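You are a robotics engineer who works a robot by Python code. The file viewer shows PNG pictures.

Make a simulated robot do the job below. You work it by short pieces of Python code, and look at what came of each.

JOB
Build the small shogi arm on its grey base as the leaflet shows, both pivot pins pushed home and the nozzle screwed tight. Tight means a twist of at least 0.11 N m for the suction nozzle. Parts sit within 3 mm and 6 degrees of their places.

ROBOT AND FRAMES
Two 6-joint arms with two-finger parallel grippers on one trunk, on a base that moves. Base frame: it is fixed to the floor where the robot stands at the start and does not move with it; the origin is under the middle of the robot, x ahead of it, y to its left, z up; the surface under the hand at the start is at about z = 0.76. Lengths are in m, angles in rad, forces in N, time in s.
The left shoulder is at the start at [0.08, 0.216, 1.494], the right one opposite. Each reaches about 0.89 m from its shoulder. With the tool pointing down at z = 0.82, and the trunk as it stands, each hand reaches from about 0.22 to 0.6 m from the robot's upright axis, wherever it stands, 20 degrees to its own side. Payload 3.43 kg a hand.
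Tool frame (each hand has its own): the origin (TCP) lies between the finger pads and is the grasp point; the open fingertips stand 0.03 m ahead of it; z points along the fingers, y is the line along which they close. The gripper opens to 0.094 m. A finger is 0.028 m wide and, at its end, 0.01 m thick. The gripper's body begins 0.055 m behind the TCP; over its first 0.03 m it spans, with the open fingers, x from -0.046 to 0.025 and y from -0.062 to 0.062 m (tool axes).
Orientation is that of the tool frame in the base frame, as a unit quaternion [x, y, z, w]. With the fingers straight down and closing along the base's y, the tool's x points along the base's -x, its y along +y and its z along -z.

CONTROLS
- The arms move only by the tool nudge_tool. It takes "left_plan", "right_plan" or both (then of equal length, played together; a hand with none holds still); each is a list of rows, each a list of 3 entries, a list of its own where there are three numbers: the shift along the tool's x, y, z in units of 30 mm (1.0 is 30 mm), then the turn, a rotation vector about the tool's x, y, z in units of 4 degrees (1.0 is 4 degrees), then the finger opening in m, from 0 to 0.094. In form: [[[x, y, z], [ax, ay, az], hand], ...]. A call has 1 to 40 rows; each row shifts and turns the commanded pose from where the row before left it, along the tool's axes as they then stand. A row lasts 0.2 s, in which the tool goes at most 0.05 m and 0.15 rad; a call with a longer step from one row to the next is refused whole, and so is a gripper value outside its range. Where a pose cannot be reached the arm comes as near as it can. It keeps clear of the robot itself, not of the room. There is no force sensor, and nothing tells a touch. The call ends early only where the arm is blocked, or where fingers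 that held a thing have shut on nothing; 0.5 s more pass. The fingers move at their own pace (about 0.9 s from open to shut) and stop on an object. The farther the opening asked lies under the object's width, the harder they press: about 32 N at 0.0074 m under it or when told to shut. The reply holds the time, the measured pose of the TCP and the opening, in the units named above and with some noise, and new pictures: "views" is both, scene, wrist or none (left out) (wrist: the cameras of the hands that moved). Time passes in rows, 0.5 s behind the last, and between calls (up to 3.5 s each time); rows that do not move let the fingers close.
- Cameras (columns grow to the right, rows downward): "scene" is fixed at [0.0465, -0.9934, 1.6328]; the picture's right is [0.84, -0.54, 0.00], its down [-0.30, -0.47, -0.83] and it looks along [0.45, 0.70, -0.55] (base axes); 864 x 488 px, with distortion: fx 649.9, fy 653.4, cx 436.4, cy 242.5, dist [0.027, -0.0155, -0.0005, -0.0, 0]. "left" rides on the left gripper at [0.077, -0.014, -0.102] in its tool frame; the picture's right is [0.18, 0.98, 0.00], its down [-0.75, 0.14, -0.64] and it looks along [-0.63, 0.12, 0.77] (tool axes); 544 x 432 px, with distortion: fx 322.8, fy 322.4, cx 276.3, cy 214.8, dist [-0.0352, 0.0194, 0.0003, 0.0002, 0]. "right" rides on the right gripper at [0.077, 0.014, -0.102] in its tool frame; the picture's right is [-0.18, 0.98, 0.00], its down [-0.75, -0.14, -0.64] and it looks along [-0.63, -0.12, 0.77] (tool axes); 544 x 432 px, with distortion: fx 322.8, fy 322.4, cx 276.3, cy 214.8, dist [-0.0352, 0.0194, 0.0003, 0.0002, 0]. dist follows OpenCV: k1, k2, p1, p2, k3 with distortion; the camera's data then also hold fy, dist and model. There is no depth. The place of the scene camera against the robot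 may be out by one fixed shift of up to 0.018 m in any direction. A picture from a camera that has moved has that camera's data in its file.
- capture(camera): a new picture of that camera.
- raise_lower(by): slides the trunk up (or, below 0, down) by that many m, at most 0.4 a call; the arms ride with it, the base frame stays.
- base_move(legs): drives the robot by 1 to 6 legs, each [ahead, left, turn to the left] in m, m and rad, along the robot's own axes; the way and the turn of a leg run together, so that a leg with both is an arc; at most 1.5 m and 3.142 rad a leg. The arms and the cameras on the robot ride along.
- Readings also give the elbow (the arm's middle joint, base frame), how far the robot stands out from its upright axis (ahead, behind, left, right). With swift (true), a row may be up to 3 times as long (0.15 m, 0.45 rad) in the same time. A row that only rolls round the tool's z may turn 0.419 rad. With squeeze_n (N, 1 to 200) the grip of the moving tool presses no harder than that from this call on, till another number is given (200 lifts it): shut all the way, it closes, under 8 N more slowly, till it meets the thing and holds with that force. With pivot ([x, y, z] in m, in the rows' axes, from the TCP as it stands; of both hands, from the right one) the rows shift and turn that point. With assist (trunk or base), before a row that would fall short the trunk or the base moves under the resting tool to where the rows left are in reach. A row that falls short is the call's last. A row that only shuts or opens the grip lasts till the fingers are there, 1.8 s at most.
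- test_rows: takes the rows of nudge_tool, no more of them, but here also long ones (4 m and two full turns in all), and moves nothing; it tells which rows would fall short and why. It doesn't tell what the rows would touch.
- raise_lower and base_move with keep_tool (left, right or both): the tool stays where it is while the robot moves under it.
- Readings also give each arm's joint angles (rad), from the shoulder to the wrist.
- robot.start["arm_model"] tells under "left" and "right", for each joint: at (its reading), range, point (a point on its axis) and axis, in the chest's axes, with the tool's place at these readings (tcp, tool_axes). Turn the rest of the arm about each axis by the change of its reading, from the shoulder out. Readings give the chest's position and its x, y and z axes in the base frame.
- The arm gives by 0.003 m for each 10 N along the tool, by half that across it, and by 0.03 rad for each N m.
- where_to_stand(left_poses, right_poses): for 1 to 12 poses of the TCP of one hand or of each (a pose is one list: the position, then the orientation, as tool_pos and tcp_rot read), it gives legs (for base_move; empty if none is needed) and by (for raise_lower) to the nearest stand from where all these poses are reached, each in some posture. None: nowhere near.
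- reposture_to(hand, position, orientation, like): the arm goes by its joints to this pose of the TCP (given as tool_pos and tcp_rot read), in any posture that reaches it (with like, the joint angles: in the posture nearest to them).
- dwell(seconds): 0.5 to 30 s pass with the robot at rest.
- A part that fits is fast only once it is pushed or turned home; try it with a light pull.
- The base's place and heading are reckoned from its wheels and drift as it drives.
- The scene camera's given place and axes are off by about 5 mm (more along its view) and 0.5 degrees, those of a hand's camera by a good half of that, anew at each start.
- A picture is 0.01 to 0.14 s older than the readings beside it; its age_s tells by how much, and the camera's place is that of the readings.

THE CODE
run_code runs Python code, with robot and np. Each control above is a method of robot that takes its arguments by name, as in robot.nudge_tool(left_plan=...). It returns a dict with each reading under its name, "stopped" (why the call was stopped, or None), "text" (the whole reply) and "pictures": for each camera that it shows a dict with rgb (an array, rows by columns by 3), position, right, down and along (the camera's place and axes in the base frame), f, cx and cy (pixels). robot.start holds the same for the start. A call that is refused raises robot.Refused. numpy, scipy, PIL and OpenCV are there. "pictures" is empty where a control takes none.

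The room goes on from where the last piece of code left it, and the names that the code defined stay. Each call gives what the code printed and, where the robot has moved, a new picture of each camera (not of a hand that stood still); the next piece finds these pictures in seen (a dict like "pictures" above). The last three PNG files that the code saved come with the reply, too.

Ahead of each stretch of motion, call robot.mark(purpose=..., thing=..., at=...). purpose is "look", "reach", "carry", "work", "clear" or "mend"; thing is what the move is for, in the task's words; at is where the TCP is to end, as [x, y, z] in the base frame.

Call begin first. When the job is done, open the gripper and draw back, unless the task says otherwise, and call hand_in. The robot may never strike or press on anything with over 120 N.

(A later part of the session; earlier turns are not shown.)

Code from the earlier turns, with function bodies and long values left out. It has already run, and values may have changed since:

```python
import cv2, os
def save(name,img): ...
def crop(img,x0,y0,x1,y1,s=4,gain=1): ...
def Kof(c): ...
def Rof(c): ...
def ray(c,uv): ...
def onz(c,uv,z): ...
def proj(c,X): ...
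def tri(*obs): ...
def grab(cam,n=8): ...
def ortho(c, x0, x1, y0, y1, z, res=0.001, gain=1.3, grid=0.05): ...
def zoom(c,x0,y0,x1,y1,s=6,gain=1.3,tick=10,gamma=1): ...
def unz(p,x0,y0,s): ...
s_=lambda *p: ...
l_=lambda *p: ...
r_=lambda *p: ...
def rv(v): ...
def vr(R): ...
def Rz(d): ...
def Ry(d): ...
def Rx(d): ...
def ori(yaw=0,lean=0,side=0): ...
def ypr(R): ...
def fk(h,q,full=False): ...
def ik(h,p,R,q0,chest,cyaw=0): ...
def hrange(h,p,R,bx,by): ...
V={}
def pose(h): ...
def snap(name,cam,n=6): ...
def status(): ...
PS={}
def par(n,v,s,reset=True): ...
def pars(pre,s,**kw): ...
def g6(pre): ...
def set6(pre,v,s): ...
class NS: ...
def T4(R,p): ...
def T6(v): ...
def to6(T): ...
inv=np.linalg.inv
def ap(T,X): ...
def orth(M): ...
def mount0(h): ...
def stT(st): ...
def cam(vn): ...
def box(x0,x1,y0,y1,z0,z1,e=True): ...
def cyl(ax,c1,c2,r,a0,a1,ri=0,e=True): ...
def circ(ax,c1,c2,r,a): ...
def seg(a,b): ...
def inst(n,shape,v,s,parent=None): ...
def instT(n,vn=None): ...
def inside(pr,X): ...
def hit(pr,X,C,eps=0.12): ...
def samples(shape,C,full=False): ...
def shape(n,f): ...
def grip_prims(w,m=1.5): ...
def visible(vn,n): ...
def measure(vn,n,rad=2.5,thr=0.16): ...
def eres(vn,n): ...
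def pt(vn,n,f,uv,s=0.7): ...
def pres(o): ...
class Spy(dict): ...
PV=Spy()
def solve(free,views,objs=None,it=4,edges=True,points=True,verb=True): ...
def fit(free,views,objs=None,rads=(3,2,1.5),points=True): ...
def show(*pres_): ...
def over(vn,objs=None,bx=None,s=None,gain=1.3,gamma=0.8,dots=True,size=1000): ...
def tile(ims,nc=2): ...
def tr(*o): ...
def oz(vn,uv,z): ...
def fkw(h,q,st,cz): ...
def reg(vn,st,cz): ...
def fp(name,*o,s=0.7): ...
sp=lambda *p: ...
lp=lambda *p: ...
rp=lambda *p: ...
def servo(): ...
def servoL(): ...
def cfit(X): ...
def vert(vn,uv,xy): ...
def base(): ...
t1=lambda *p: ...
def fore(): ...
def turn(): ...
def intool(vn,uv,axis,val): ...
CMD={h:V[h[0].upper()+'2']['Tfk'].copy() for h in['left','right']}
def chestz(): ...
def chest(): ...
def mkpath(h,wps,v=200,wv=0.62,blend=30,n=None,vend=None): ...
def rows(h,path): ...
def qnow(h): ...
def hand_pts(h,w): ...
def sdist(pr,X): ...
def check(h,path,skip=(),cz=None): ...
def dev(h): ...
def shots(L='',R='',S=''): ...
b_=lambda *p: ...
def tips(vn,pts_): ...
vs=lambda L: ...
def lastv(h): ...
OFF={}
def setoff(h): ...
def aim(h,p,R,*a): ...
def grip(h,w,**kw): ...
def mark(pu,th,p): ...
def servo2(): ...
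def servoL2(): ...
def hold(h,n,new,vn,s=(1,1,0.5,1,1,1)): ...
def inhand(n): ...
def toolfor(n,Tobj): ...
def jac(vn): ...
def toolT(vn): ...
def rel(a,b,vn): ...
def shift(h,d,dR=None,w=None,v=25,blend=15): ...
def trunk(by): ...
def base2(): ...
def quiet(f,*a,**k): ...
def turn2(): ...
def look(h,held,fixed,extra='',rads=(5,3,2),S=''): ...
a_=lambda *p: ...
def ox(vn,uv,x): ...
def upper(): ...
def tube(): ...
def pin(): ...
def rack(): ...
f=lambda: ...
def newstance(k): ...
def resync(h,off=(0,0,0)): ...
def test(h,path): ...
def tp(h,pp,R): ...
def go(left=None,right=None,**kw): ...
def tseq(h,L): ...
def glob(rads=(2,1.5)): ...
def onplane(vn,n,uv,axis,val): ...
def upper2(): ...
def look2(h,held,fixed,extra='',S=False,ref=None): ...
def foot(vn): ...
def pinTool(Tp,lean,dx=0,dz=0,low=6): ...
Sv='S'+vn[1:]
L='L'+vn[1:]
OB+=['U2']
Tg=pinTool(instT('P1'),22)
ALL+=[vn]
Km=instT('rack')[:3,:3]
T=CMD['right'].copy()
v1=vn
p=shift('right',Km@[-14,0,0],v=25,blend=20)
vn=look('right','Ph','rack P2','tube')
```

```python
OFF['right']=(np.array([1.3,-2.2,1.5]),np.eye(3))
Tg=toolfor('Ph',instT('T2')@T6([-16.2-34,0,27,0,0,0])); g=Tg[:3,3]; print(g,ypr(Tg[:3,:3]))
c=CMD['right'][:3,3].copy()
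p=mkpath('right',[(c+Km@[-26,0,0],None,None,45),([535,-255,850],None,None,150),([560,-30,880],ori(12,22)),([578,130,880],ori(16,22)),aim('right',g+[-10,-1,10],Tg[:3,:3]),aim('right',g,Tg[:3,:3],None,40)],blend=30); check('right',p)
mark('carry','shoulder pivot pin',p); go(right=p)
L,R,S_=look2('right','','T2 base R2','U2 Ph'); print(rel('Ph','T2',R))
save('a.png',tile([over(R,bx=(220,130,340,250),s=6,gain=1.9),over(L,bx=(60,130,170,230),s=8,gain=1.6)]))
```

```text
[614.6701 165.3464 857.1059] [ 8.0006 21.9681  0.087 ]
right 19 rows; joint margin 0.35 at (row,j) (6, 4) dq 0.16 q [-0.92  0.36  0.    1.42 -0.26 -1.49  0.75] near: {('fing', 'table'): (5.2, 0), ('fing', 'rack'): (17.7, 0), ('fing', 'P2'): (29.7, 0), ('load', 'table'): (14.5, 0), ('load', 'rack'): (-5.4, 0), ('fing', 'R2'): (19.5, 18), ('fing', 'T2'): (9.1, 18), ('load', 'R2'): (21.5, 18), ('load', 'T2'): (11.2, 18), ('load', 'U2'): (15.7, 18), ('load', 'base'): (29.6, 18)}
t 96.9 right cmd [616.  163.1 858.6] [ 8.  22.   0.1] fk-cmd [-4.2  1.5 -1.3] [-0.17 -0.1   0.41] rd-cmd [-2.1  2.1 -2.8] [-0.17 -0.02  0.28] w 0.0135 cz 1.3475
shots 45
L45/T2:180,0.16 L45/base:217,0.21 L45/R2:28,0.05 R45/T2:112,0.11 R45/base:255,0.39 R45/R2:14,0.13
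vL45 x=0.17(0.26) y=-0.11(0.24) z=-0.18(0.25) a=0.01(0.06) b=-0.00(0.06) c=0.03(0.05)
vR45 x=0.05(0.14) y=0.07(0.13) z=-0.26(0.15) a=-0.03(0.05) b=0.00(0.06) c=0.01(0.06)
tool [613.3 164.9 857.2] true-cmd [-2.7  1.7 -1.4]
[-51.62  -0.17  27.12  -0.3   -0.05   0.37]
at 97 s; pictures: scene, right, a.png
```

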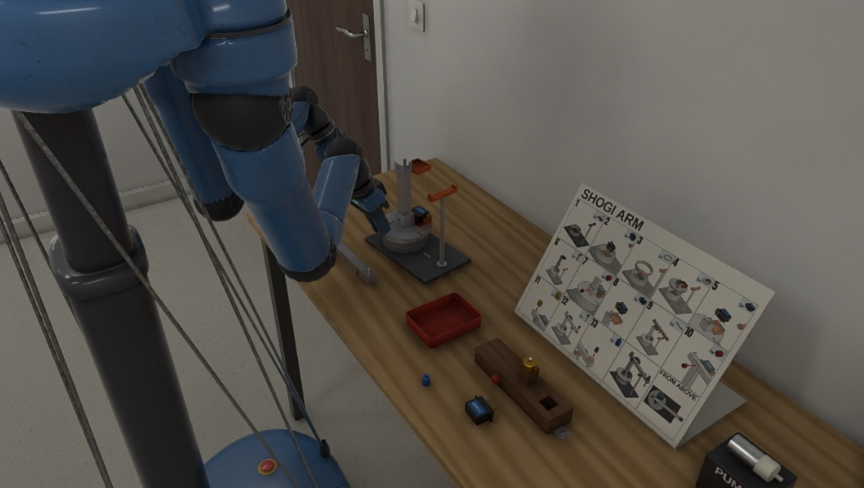

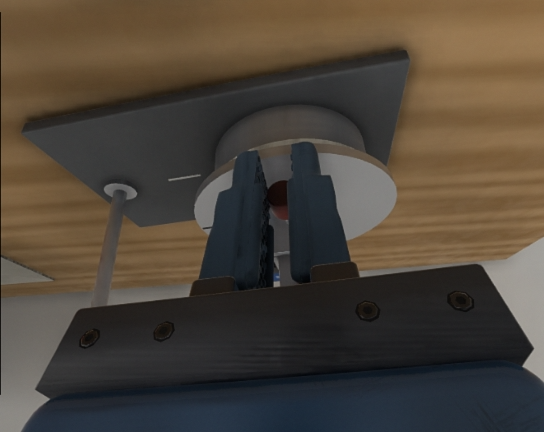

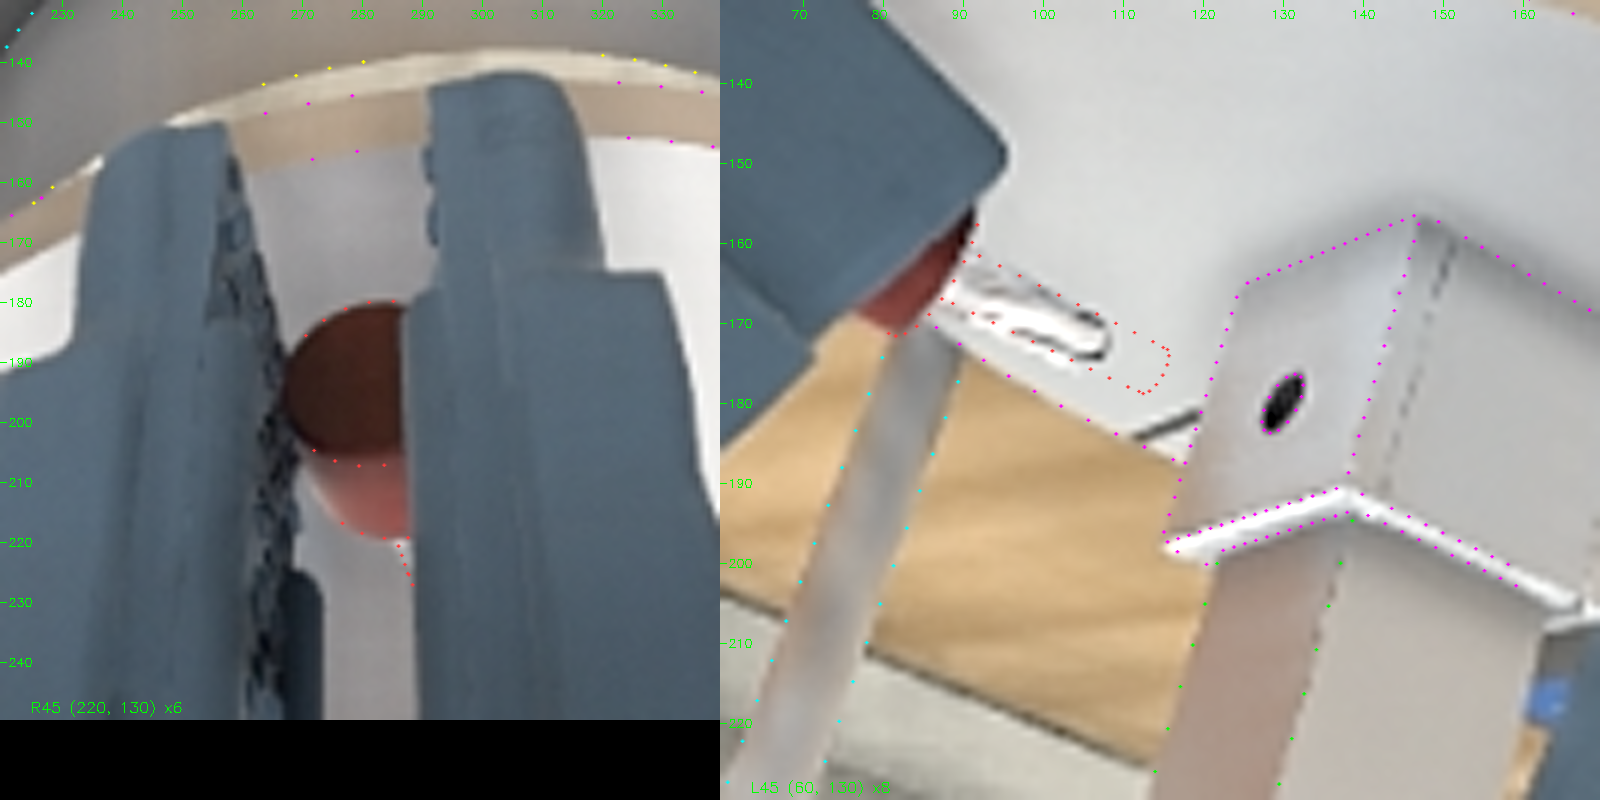

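```python
print(onplane(L,'Ph',(107,172.5),1,0))
par('pn.L',15,1);par('pn.r',2.9,0.3); shape('pin',pin)
ALL+=[R]; glob(); r0=rel('Ph','T2',R); print(r0,PV['tu.hz'],rel('U2','T2',R)[2]+PV['up.hz'])
Tm=instT('T2')[:3,:3]
p=shift('right',Tm@([-33,0,24.0]-r0[:3]),dR=Rz(-r0[5]),v=25,blend=20); check('right',p)
mark('carry','shoulder pivot pin',p); go(right=p)
L,R,S_=look2('right','','T2 base R2','U2 Ph'); print(rel('Ph','T2',R))
save('a.png',tile([over(L,bx=(90,145,160,205),s=11,gain=1.2,gamma=1.2),over(L,bx=(90,145,160,205),s=11,gain=1.2,gamma=1.2,dots=False)]))
```

```text
[16.44  0.   -0.06]
[-51.55  -0.13  27.09  -0.31  -0.05   0.36] 24.141577344936685 23.61801306138105
right 5 rows; joint margin 0.52 at (row,j) (0, 6) dq 0.02 q [-0.89  0.4   0.    1.35 -0.26 -1.46  0.74] near: {('fing', 'base'): (20.3, 4), ('fing', 'R2'): (9.6, 4), ('fing', 'T2'): (2.3, 4), ('load', 'base'): (26.2, 4), ('load', 'R2'): (18.5, 4), ('load', 'T2'): (-0.5, 4), ('load', 'U2'): (4.0, 4), ('fing', 'U2'): (20.2, 4), ('body', 'U2'): (22.0, 4), ('load', 'A4'): (22.5, 4), ('body', 'other'): (29.5, 4), ('load', 'C2'): (24.0, 4)}
t 98.3 right cmd [634.3 165.9 855.5] [ 7.6 22.   0.1] fk-cmd [-4.   1.7 -2. ] [-0.29 -0.05  0.25] rd-cmd [-1.8  2.4 -3.2] [-0.11 -0.01  0.3 ] w 0.0135 cz 1.3475
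shots 46
L46/T2:183,0.20 L46/base:199,0.20 L46/R2:28,0.04 R46/T2:134,0.12 R46/base:242,0.36 R46/R2:21,0.17
vL46 x=0.23(0.26) y=0.09(0.24) z=-0.14(0.25) a=0.01(0.06) b=-0.00(0.06) c=0.01(0.06)
vR46 x=0.79(0.12) y=0.60(0.11) z=0.51(0.13) a=0.03(0.04) b=-0.03(0.06) c=0.05(0.05)
tool [632.6 168.4 854.1] true-cmd [-1.7  2.5 -1.4]
[-32.     0.46  23.99  -0.36  -0.02  -0.1 ]
at 98 s; pictures: scene, right, a.png
```

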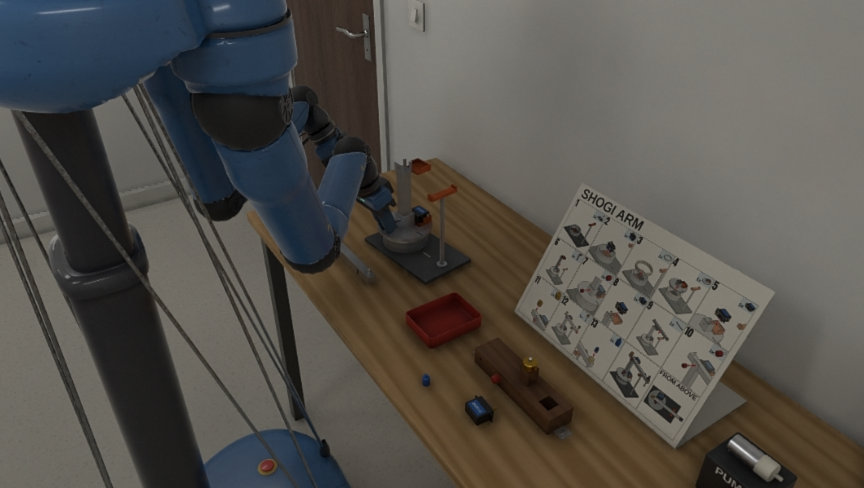

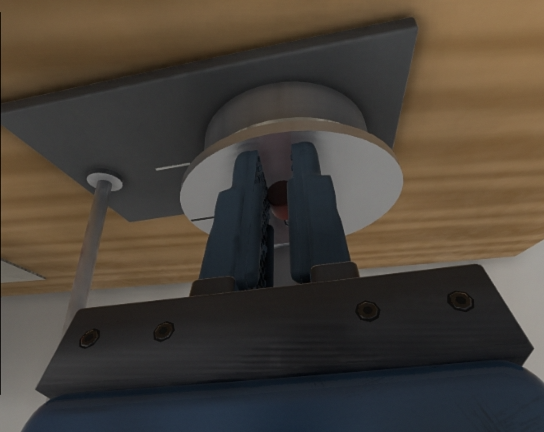

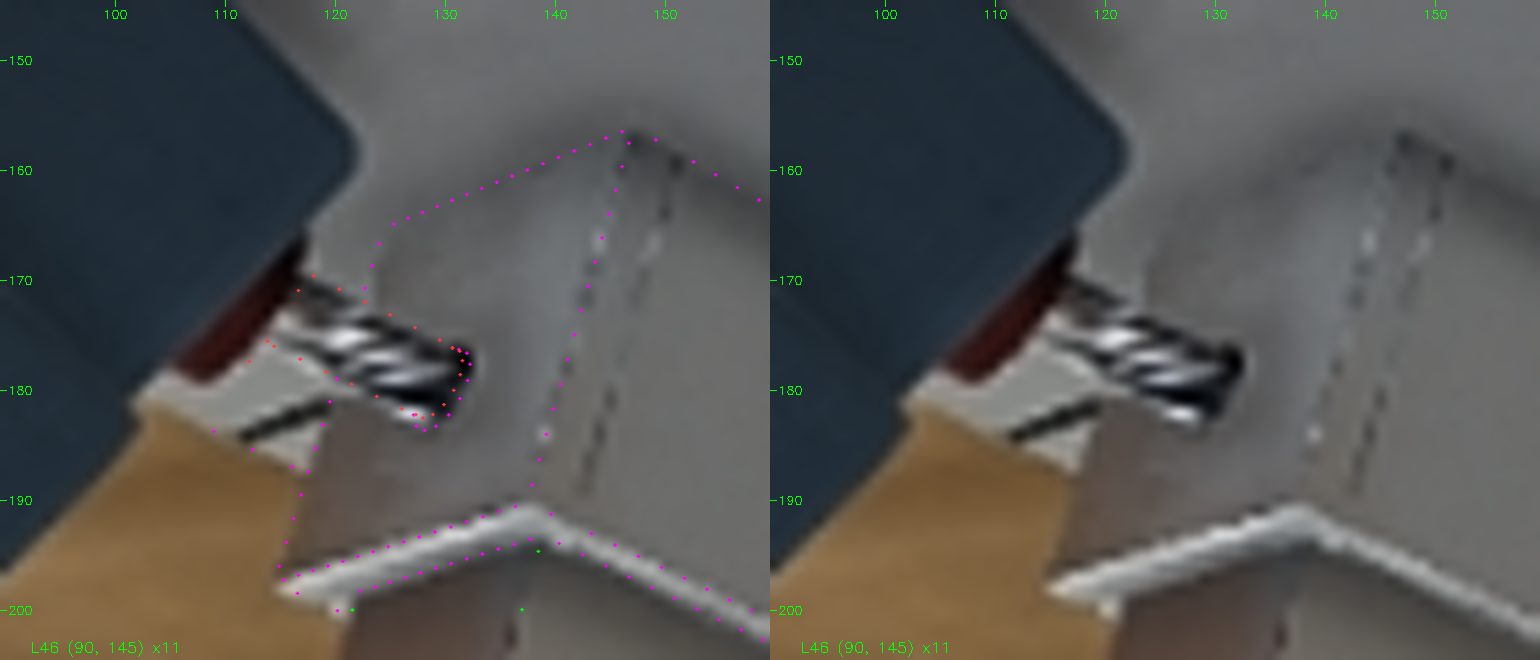

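```python
def imshift(a,b,bx):
    x0,y0,x1,y1=bx; A=V[a]['rgb'][y0:y1,x0:x1].mean(2).astype(np.float32);B=V[b]['rgb'][y0:y1,x0:x1].mean(2).astype(np.float32)
    try: return cv2.findTransformECC(A,B,np.eye(2,3,dtype=np.float32),cv2.MOTION_TRANSLATION,(3,100,1e-6),None,1)[1][:,2].round(2)
    except Exception as e: return None
r0=rel('Ph','T2',R); c=CMD['right'][:3,3].copy()
p=mkpath('right',[(c+Tm@([-31,0.05,24.0]-r0[:3]),None,None,6),(c+Tm@([-25,0.05,24.0]-r0[:3]),)],v=12,blend=15)
mark('work','shoulder pivot pin',p); go(right=p)
def pinstate():
    global L,R,S_
    L,R,S_=quiet(look2,'right','','T2 base R2','U2 Ph'); r0=rel('Ph','T2',R)
    print(R,'pin',r0,'true-cmd',(toolT(R)-CMD['right'])[:3,3].round(1),'pin in hand px',imshift('R46',R,(271,175,285,222)),'base px (left)',imshift('L46',L,(130,10,200,100)),'table px',imshift('L46',L,(400,130,540,280)),'base px (scene)',imshift('S46',S_,(420,250,472,285)))
    return r0
r0=pinstate()
if r0[0]>-26:
    p=shift('right',Tm@[-17.5-r0[0],0,0],v=12); go(right=p); r0=pinstate()
save('a.png',tile([over(L,bx=(90,145,160,205),s=11,gain=1.5,gamma=1),over(R,bx=(230,130,330,240),s=6,gain=2.2)]))
```

```text
t 99.7 right cmd [641.3 166.5 855.5] [ 7.6 22.   0.1] fk-cmd [-4.4  1.9 -1.8] [-0.19 -0.01  0.24] rd-cmd [-2.4  1.8 -2. ] [-0.24 -0.02  0.39] w 0.0135 cz 1.3475
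R47 pin [-25.78  -0.16  23.78  -0.34   0.01  -0.1 ] true-cmd [-2.5  2.2 -1.6] pin in hand px [ 0.33 -0.12] base px (left) [-0.08 -0.03] table px [0.03 0.01] base px (scene) [-0.  0.]
t 100.9 right cmd [649.5 167.7 855.5] [ 7.6 22.   0.1] fk-cmd [-4.1  1.6 -2.4] [-0.19 -0.07  0.39] rd-cmd [-1.1  2.4 -2.8] [-0.13 -0.01  0.41] w 0.0135 cz 1.3475
R48 pin [-17.28  -0.31  23.6   -0.29  -0.02  -0.01] true-cmd [-2.2  2.  -1.8] pin in hand px [ 0.48 -0.44] base px (left) [-0.11  0.22] table px [0.03 0.03] base px (scene) [0. 0.]
at 101 s; pictures: scene, right, a.png
```

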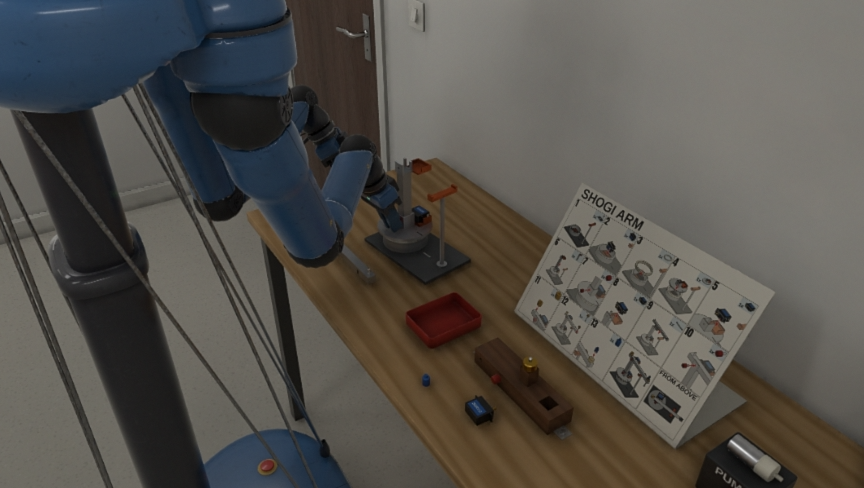

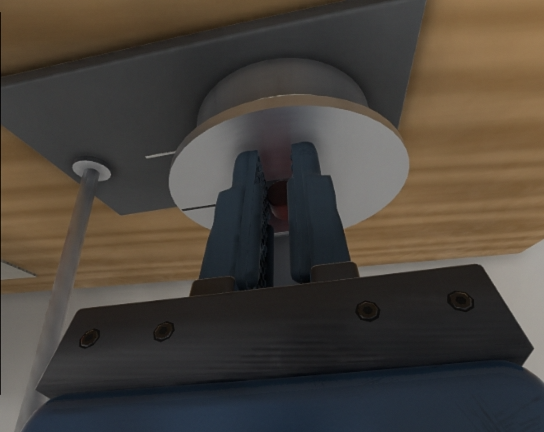

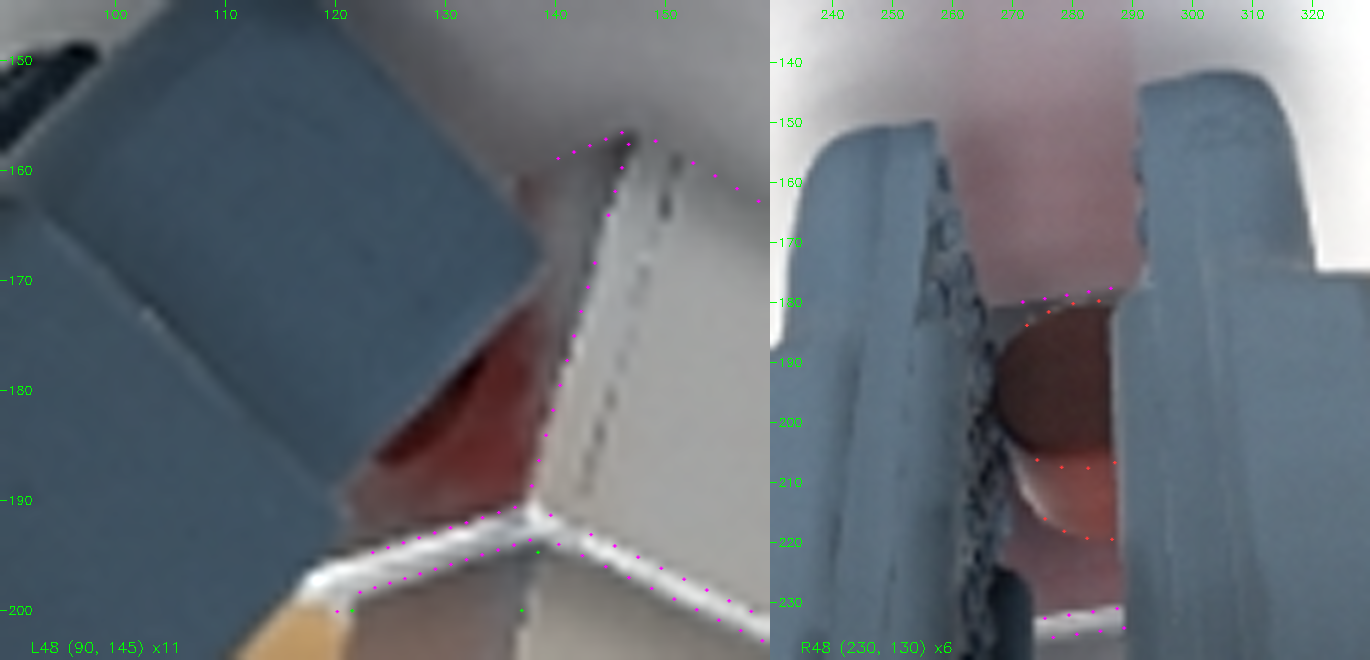

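```python
p=shift('right',Tm@[3.5,0,0.2],v=7); mark('work','shoulder pivot pin',p); go(right=p); r0=pinstate()
save('a.png',tile([over(L,bx=(90,145,160,205),s=9,gain=1.5,gamma=1),over(R,bx=(230,130,330,240),s=5,gain=2.2)]))
```

```text
t 101.9 right cmd [653.  168.2 855.7] [ 7.6 22.   0.1] fk-cmd [-5.5  1.3 -2.6] [-0.19  0.22  0.25] rd-cmd [-6.6  2.1 -3.3] [-0.24  0.23  0.28] w 0.0137 cz 1.3475
R49 pin [-16.25  -0.16  23.56  -0.32   0.22  -0.08] true-cmd [-4.6  1.9 -1.9] pin in hand px [ 0.45 -0.41] base px (left) [0.81 0.44] table px [-0.1  -0.21] base px (scene) [0.   0.01]
at 102 s; pictures: scene, a.png
```

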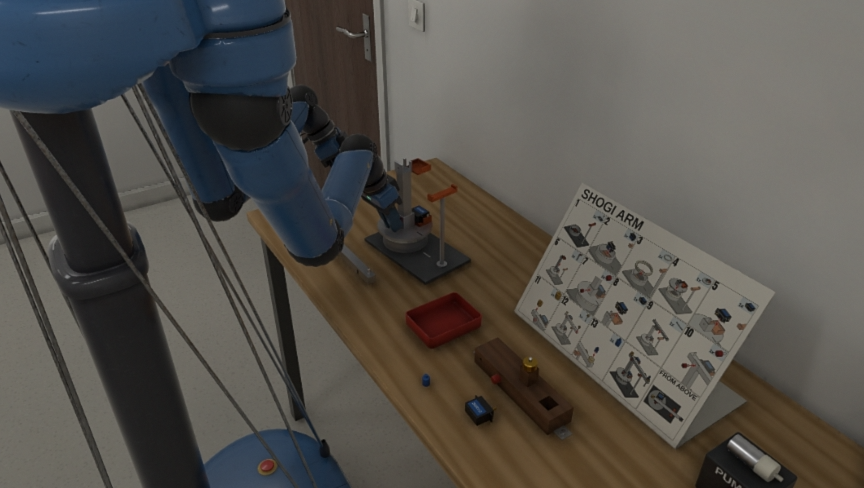

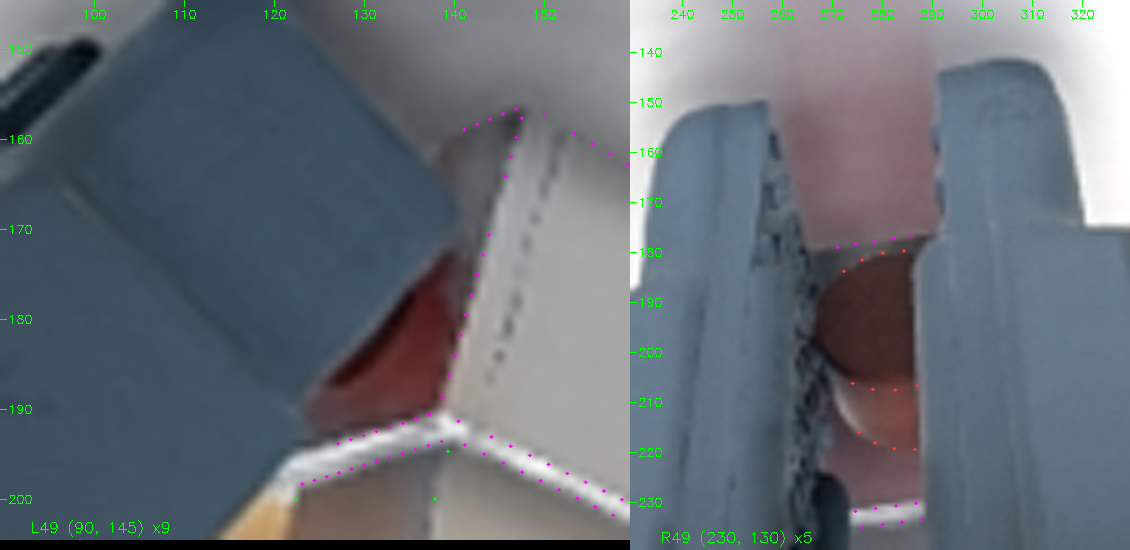

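```python
p=shift('right',Tm@[-4.2,0,0],v=7); mark('work','shoulder pivot pin',p); go(right=p); r0=pinstate()
```

```text
t 103.1 right cmd [648.8 167.6 855.7] [ 7.6 22.   0.1] fk-cmd [-3.6  1.9 -1.9] [-0.17 -0.1   0.31] rd-cmd [-2.4  2.2 -2.7] [-0.22 -0.02  0.28] w 0.0137 cz 1.3475
R50 pin [-17.38  -0.15  24.04  -0.31  -0.06  -0.07] true-cmd [-1.7  2.3 -1.6] pin in hand px [ 0.64 -0.35] base px (left) [-0.06 -0.16] table px [-0.04 -0.08] base px (scene) [0.01 0.  ]
at 103 s; pictures: scene
```

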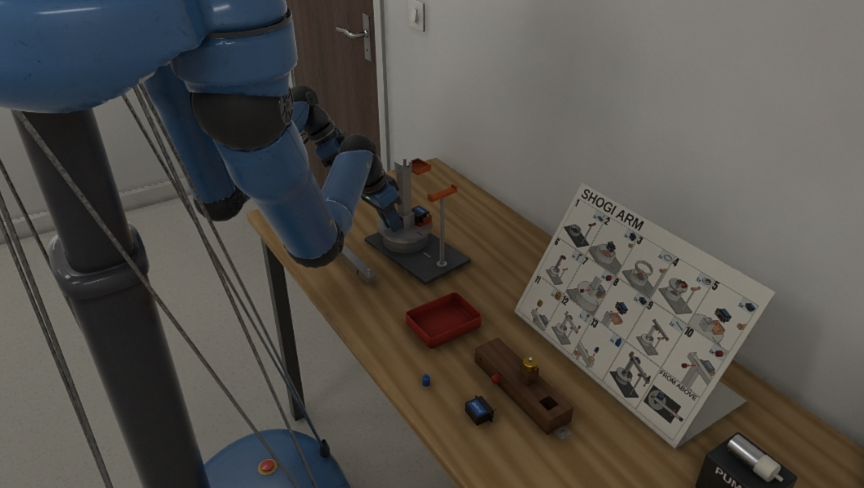

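```python
p=shift('right',Tm@[-2.0,0,0],v=7); go(right=p); r0=pinstate()
for k in range(47,52): print(k,'socket',imshift('L46','L%d'%k,(142,150,175,205)),'base',imshift('L46','L%d'%k,(130,10,200,100)),'finger',imshift('L48','L%d'%k,(60,120,125,160)))
```

```text
t 103.8 right cmd [646.8 167.3 855.7] [ 7.6 22.   0.1] fk-cmd [-3.4  1.9 -2.7] [-0.17 -0.06  0.3 ] rd-cmd [-0.7  2.6 -3.4] [-0.22 -0.02  0.28] w 0.0137 cz 1.3475
R51 pin [-18.85  -0.14  23.73  -0.31  -0.04  -0.06] true-cmd [-1.2  2.4 -1.9] pin in hand px [ 0.38 -0.28] base px (left) [ 0.09 -0.02] table px [-0.03 -0.01] base px (scene) [-0.  0.]
47 socket [-0.08 -0.05] base [-0.08 -0.03] finger [-6.63 -6.84]
48 socket [0.22 0.04] base [-0.11  0.22] finger [-0.  0.]
49 socket [1.2  0.06] base [0.81 0.44] finger [1.48 0.85]
50 socket [ 0.16 -0.12] base [-0.06 -0.16] finger [-0.17 -0.06]
51 socket [0.27 0.02] base [ 0.09 -0.02] finger [-0.57 -1.33]
at 104 s; pictures: scene
```

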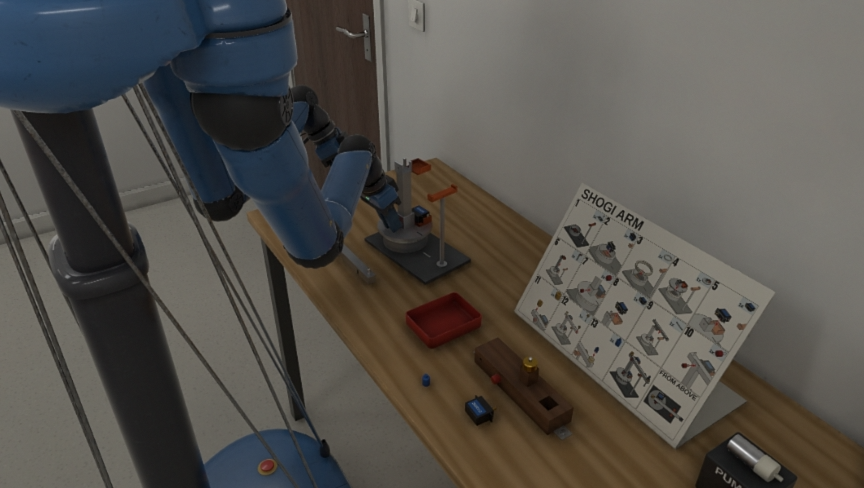

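```python
p=shift('right',Tm@[8.6,0,0.2],v=8); mark('work','shoulder pivot pin',p); go(right=p+[p[-1]]*2,squeeze_n=26); r0=pinstate()
print('socket',imshift('L46',L,(142,150,175,205)),'base',imshift('L46',L,(130,10,200,100)),'finger',imshift('L48',L,(60,120,125,160)))
for k in('R48','R49','R50','R51',R): print(k,'socket top edge',imshift('R49',k,(275,226,287,240)),'disc',imshift('R49',k,(160,90,235,220)),'plate',imshift('R49',k,(60,140,130,220)))
save('a.png',tile([over(L,bx=(90,145,160,205),s=9,gain=1.5,gamma=1),over(R,bx=(230,130,330,240),s=5,gain=2.2)]))
```

```text
t 105.7 right cmd [655.3 168.5 855.9] [ 7.6 22.   0.1] fk-cmd [-7.   1.7 -2.7] [-0.34  0.6   0.45] rd-cmd [-6.5  1.2 -3.2] [-0.48  0.55  0.24] w 0.0132 cz 1.3475
R52 pin [-16.11  -0.15  24.01  -0.39   0.61   0.06] true-cmd [-6.8  1.5 -1.5] pin in hand px [ 0.59 -0.15] base px (left) [2.1  0.44] table px [-0.26 -0.58] base px (scene) [ 0.01 -0.  ]
socket [3.22 1.22] base [2.1  0.44] finger [2.83 1.39]
R48 socket top edge [-0.72  0.9 ] disc [0.72 0.72] plate [0.79 0.62]
R49 socket top edge [-0.  0.] disc [0. 0.] plate [-0.  0.]
R50 socket top edge [0.83 0.01] disc [0.7  0.26] plate [0.96 0.2 ]
R51 socket top edge None disc [1.69 1.8 ] plate [2.33 1.78]
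R52 socket top edge [-11.23   0.54] disc [ 0.16 -0.7 ] plate [ 0.2  -0.56]
at 106 s; pictures: scene, a.png
```

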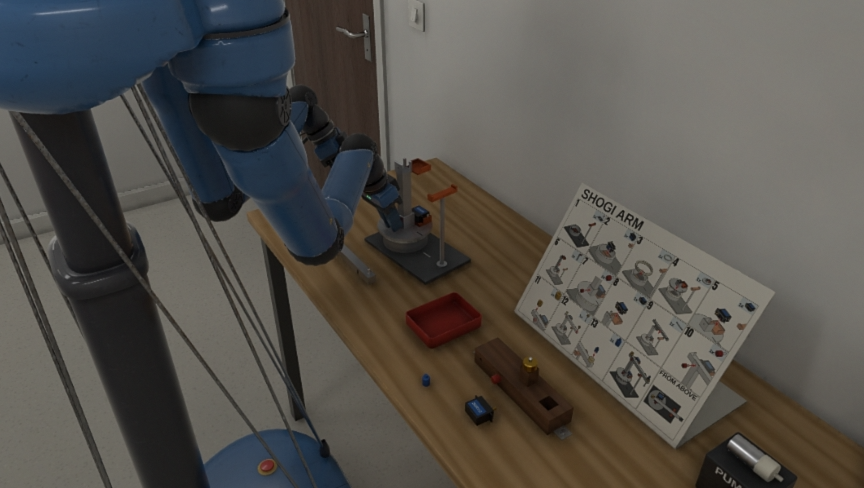

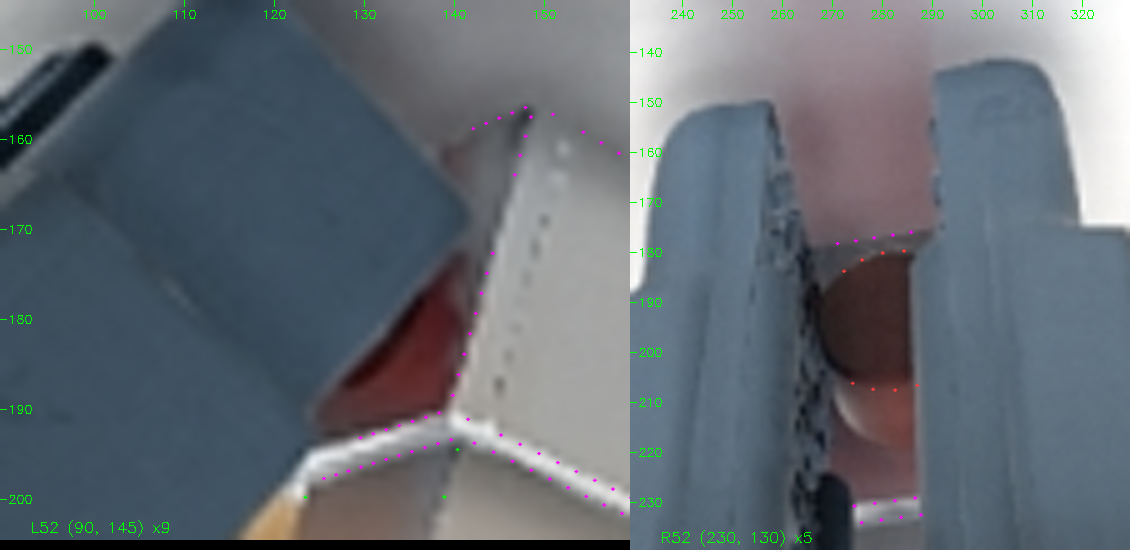

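```python
p=shift('right',Tm@[-8.2,0,0],v=9); mark('work','shoulder pivot pin',p); go(right=p); r0=pinstate()
print('socket',imshift('L46',L,(142,150,175,205)),'base',imshift('L46',L,(130,10,200,100)),'finger',imshift('L48',L,(60,120,125,160)))
for k in('R51',R): print(k,'disc',imshift('R49',k,(160,90,235,220)),'plate',imshift('R49',k,(60,140,130,220)))
```

```text
t 107.3 right cmd [647.2 167.4 855.9] [ 7.6 22.   0.1] fk-cmd [-3.7  2.  -2.5] [-0.13 -0.1   0.3 ] rd-cmd [-2.2  1.9 -2.9] [-0.21 -0.13  0.28] w 0.0132 cz 1.3475
R53 pin [-19.29  -0.11  23.59  -0.31  -0.1   -0.04] true-cmd [-2.   2.3 -2.3] pin in hand px [ 0.37 -0.19] base px (left) [ 0.06 -0.08] table px [-0.04 -0.08] base px (scene) [0.03 0.01]
socket [ 0.22 -0.04] base [ 0.06 -0.08] finger [-0.87 -2.02]
R51 disc [1.69 1.8 ] plate [2.33 1.78]
R53 disc [2.07 2.38] plate [2.5  2.17]
at 107 s; pictures: scene, right
```

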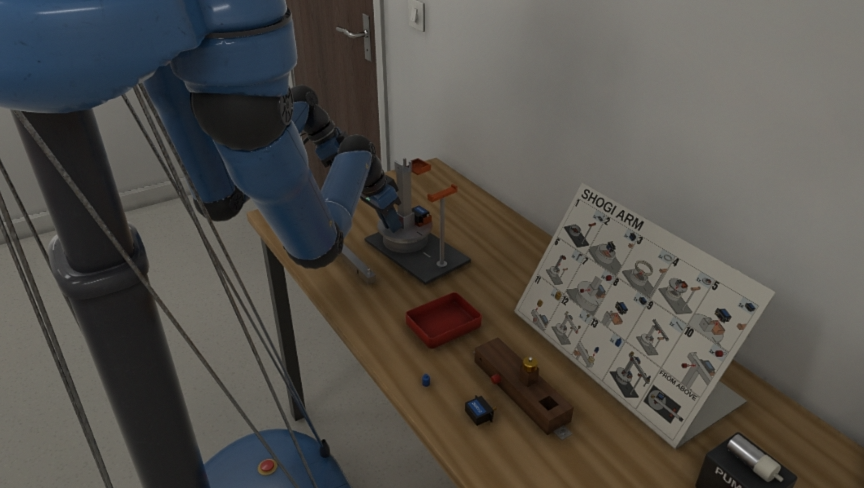

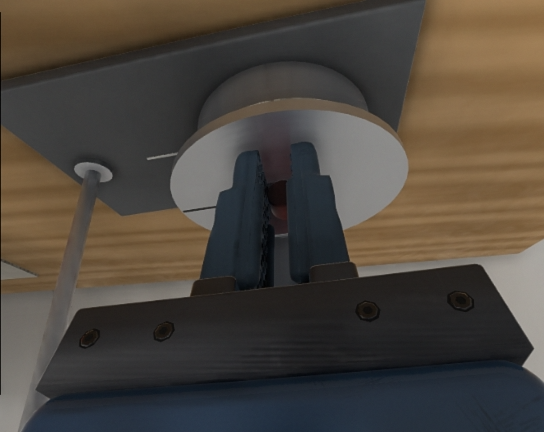

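```python
p=shift('right',Tm@[-23,0,0.3],v=25); mark('mend','shoulder pivot pin',p); go(right=p,squeeze_n=16); r0=pinstate(); La=L; Ra=R
save('a.png',tile([over(L,bx=(80,145,150,205),s=10,gain=1.3,gamma=1),over(L,bx=(80,145,150,205),s=10,gain=1.3,gamma=1,dots=False)]))
```

```text
t 109.0 right cmd [624.5 164.1 856.2] [ 7.6 22.   0.1] fk-cmd [-4.4  1.8 -2.3] [-0.26 -0.08  0.36] rd-cmd [-2.5  2.7 -3.1] [-0.12 -0.13  0.41] w 0.0137 cz 1.3475
R54 pin [-42.87  -0.1   24.18  -0.36  -0.05  -0.02] true-cmd [-2.6  2.2 -1.9] pin in hand px [-0.59  0.07] base px (left) [ 0.19 -0.05] table px [-0.03 -0.04] base px (scene) [0.   0.01]
at 109 s; pictures: scene, right, a.png
```

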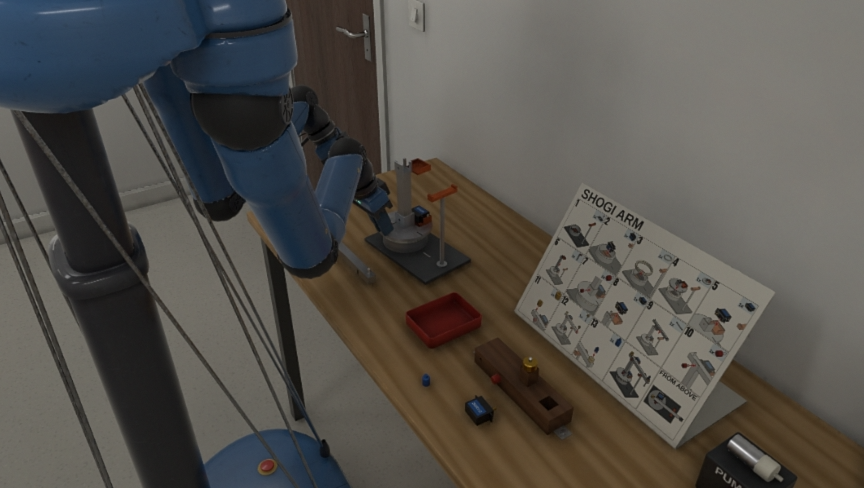

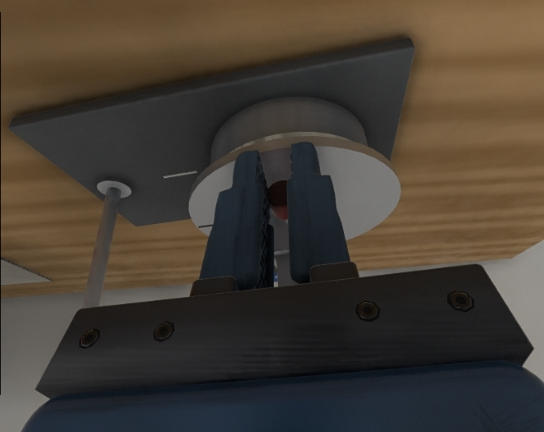

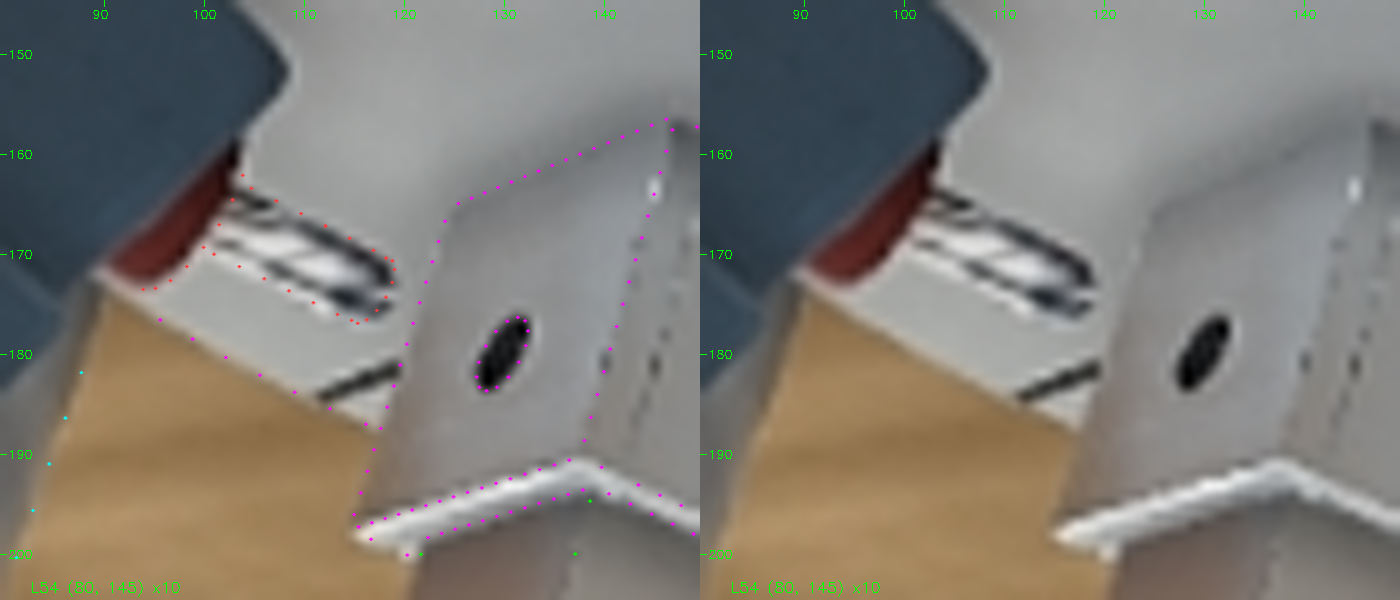

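```python
_gp=grip_prims
def grip_prims(w,m=0.5):
    h=w*500; pr=[box(-46,26.5,-64,64,-140,-53.5)]
    for s in(-1,1): pr+=[box(-14.6,14.6,s*(h+0.1),s*(h+11.5),-60,28.3),box(-16.5,16.5,s*(h-2.4),s*(h+17),-60,9)]
    return pr
for k,s in zip('xyzbc',(2,0.4,2,3,1)): PS['Ph.'+k]=s
vv=['L45','R45','L46','R46',La,Ra]
fit(['Ph','pn.L','pn.r']+vs(vv),vv,['Ph','T2','base','R2'],rads=(2,1.5,1.2)); show('Ph','pn')
print('finger corner in pin frame',ap(inv(inhand('Ph')),[-14,0,29]),to6(inhand('Ph')))
for k in(46,48,49,52,54): print(k,rel('Ph','T2','R%d'%k))
save('a.png',tile([over(L,bx=(80,145,150,205),s=10,gain=1.3,gamma=1),over('L52',bx=(100,145,170,205),s=10,gain=2,gamma=1),over('L49',bx=(100,145,170,205),s=10,gain=2,gamma=1,dots=False),over('L53',bx=(100,145,170,205),s=10,gain=2,gamma=1,dots=False)]))
```

```text
L45/T2:184,0.14 L45/base:211,0.18 L45/R2:29,0.05 R45/T2:109,0.10 R45/base:246,0.33 R45/R2:24,0.16 R45/Ph:12,0.34 L46/T2:181,0.19 L46/base:195,0.19 L46/R2:29,0.06 R46/T2:131,0.13 R46/base:221,0.27 R46/R2:21,0.17 L54/T2:177,0.16 L54/base:209,0.18 L54/R2:29,0.04 R54/T2:116,0.13 R54/base:225,0.28 R54/R2:26,0.21 L45/Ph:29,0.21 L46/Ph:23,0.22 R46/Ph:11,0.37 L54/Ph:25,0.25 R54/Ph:15,0.17
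Ph x=-0.24(0.26) y=-0.15(0.18) z=0.63(0.17) b=0.02(0.85) c=0.53(0.87)
pn R=7.60(0.05) h=12.27(0.22) r=2.59(0.12) L=15.49(0.36)
finger corner in pin frame [-1.4248 -0.5929 -5.9066] [ -17.5229    0.6229   24.0533 -179.8676  -21.9599 -179.2503]
46 [-32.48   0.83  24.12  -0.37  -0.03   0.38]
48 [-17.77   0.07  23.76  -0.29  -0.03   0.48]
49 [-16.74   0.23  23.73  -0.32   0.21   0.41]
52 [-16.59   0.23  24.17  -0.39   0.6    0.55]
54 [-43.37   0.27  24.31  -0.37  -0.06   0.47]
at 109 s; pictures: a.png
```

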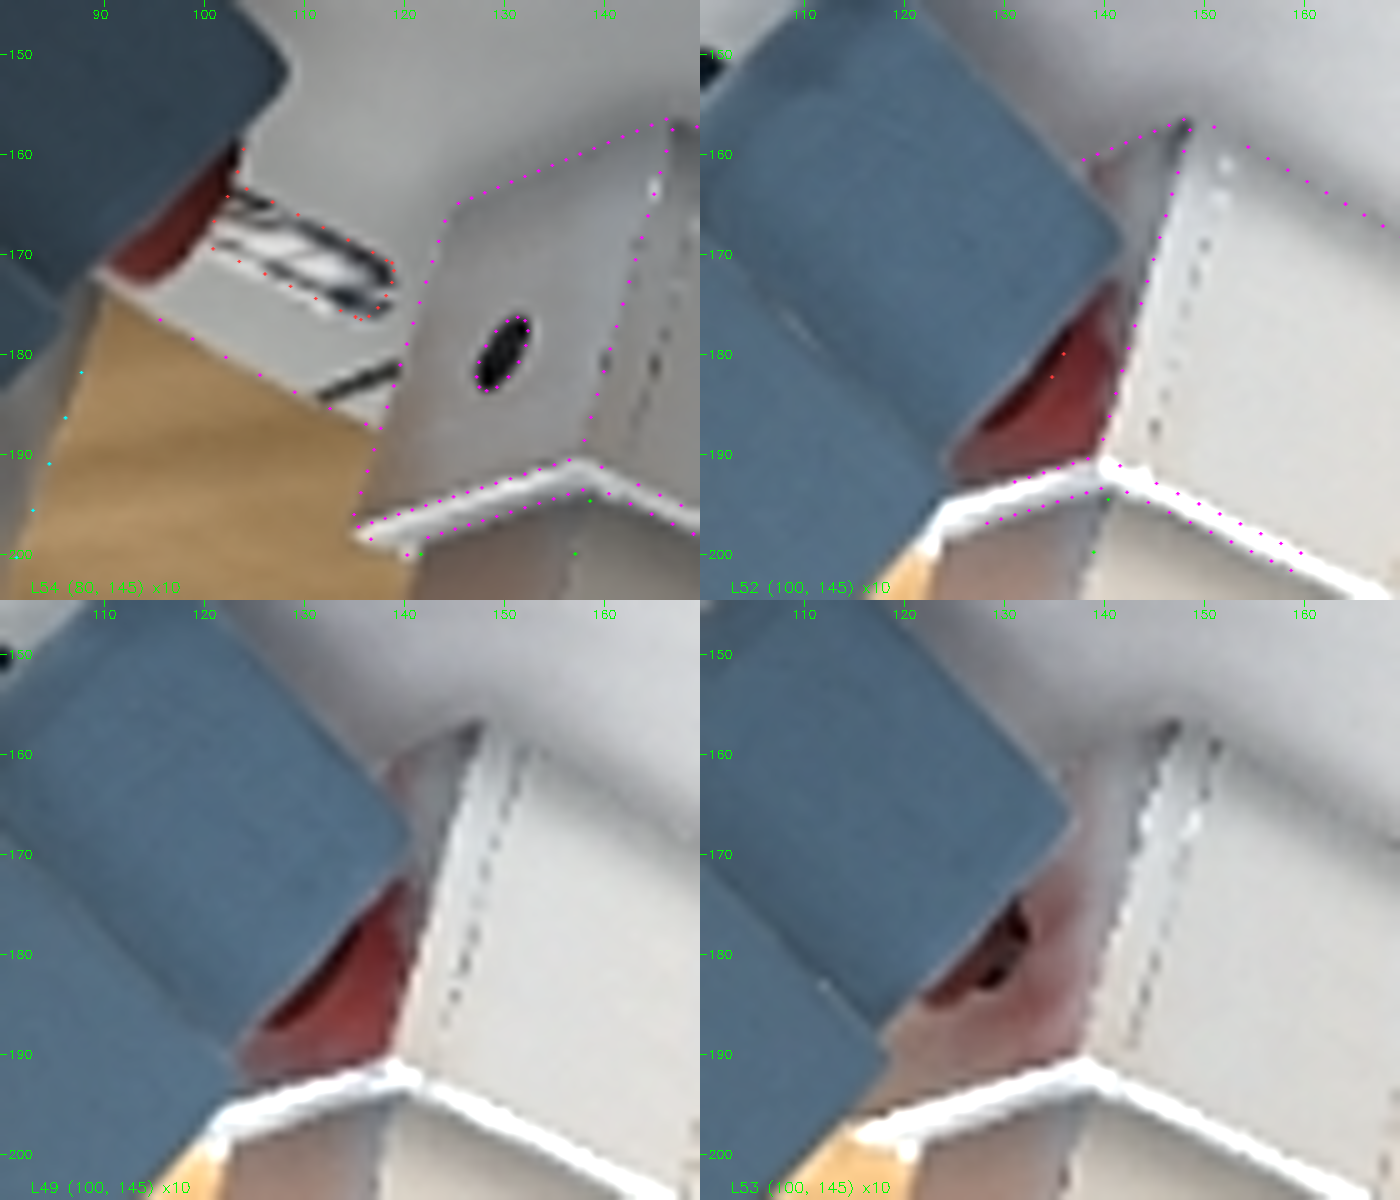

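```python
r0=rel('Ph','T2',Ra); c=CMD['right'][:3,3].copy()
def gauges(): print('   socket',imshift(La,L,(142,150,175,205)),'base',imshift(La,L,(130,10,200,100)),'| disc',imshift('R49',R,(160,90,235,220)),'plate',imshift('R49',R,(60,140,130,220)))
p=mkpath('right',[(c+Tm@([-34,0,24.1]-r0[:3]),),(c+Tm@([-29,0,24.1]-r0[:3]),)],v=18,blend=15)
mark('work','shoulder pivot pin',p); go(right=p); r0=pinstate(); gauges()
if r0[0]>-30.2:
    p=shift('right',Tm@[-19-r0[0],0,0],v=15); go(right=p); r0=pinstate(); gauges()
    if r0[0]>-21:
        p=shift('right',Tm@[-13.6-r0[0],0,0.2],v=8); go(right=p+[p[-1]]); r0=pinstate(); gauges()
```

```text
t 110.4 right cmd [638.7 165.9 856. ] [ 7.6 22.   0.1] fk-cmd [-4.1  1.6 -2.5] [-0.25 -0.1   0.35] rd-cmd [-0.8  2.7 -2.8] [-0.12 -0.13  0.41] w 0.0137 cz 1.3475
R55 pin [-28.78   0.3   24.13  -0.35  -0.09   0.46] true-cmd [-2.4  2.5 -1.9] pin in hand px [ 0.07 -0.09] base px (left) [-0.    0.06] table px [0.01 0.01] base px (scene) [ 0.02 -0.  ]
   socket [-0.11  0.02] base [-0.21  0.1 ] | disc [8.84 8.67] plate [10.93  9.1 ]
t 111.6 right cmd [648.4 167.3 856. ] [ 7.6 22.   0.1] fk-cmd [-4.4  1.2 -3.1] [-0.18 -0.06  0.42] rd-cmd [-3.1  2.6 -2.3] [-0.12 -0.13  0.41] w 0.0137 cz 1.3475
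R56 pin [-19.65   0.22  23.71  -0.29  -0.07   0.55] true-cmd [-3.   2.3 -2.4] pin in hand px [ 0.48 -0.23] base px (left) [-0.09  0.2 ] table px [-0.01 -0.01] base px (scene) [0.03 0.01]
   socket [0.12 0.1 ] base [-0.29  0.24] | disc [1.94 2.27] plate [2.15 2.07]
t 112.9 right cmd [654.4 168.1 856.2] [ 7.6 22.   0.1] fk-cmd [-6.5  0.9 -2.6] [-0.2   0.33  0.45] rd-cmd [-5.7  2.1 -2.2] [-0.29  0.34  0.5 ] w 0.0137 cz 1.3475
R57 pin [-16.58   0.21  23.77  -0.3    0.34   0.61] true-cmd [-5.9  1.8 -2.3] pin in hand px [ 0.48 -0.47] base px (left) [0.56 0.72] table px [-0.06 -0.09] base px (scene) [0.01 0.02]
   socket [ 1.82 -0.58] base [0.28 0.69] | disc [-0.1  -0.25] plate [-0.54 -0.3 ]
at 113 s; pictures: scene, right
```

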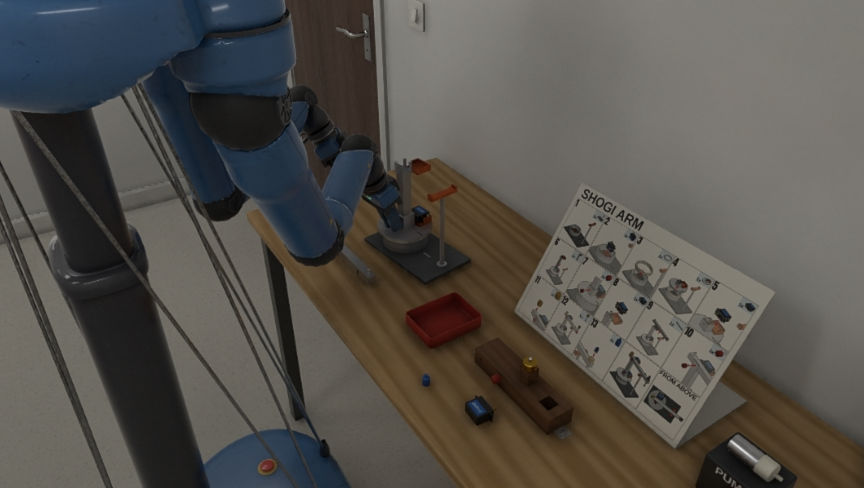

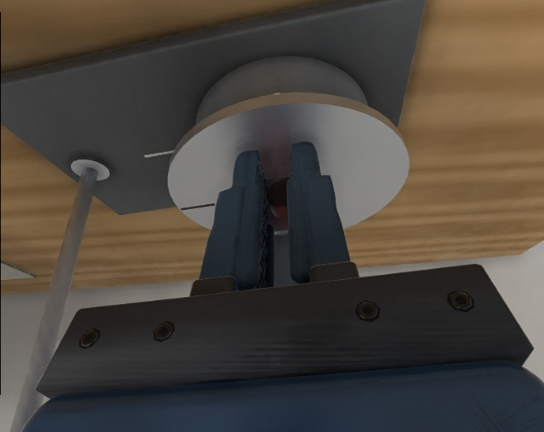

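```python
p=shift('right',Tm@[-2.8,0,0],v=8); mark('work','shoulder pivot pin',p); go(right=p); r0=pinstate(); gauges(); Rb=R
p=[(CMD['right'].copy(),0.0)]*2+shift('right',Tm@[-3.5,0,0],v=7); go(right=p,squeeze_n=1); r0=pinstate(); gauges()
save('a.png',tile([over(L,bx=(100,145,170,205),s=9,gain=2,gamma=1,dots=False),over(Rb,bx=(250,150,320,240),s=6,gain=2.2),over(R,bx=(250,150,320,240),s=6,gain=2.2)],3))
```

```text
t 113.7 right cmd [651.6 167.7 856.2] [ 7.6 22.   0.1] fk-cmd [-5.2  2.2 -2.4] [-0.18  0.17  0.44] rd-cmd [-3.   2.5 -2.2] [-0.25  0.11  0.39] w 0.0137 cz 1.3475
R58 pin [-16.66   0.21  23.88  -0.28   0.19   0.55] true-cmd [-3.2  2.2 -2.3] pin in hand px [ 0.6  -0.24] base px (left) [ 0.19 -0.12] table px [-0.11 -0.18] base px (scene) [0.   0.01]
   socket [0.64 0.02] base [ 0.02 -0.06] | disc [-0.03 -0.32] plate [-0.46 -0.32]
t 115.2 right cmd [648.1 167.2 856.2] [ 7.6 22.   0.1] fk-cmd [-4.9  2.1 -2.8] [ 0.07 -0.2   0.35] rd-cmd [-1.9  2.7 -3.5] [ 0.02 -0.23  0.32] w 0.0142 cz 1.3475
R59 pin [-19.57   0.13  23.95  -0.09  -0.22   0.48] true-cmd [-2.7  2.2 -2.4] pin in hand px [ 0.69 -0.37] base px (left) [-0.15  0.01] table px [0.03 0.05] base px (scene) [0.01 0.01]
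   socket [0.06 0.03] base [-0.35  0.03] | disc [1.72 2.09] plate [1.96 2.23]
at 115 s; pictures: scene, right, a.png
```

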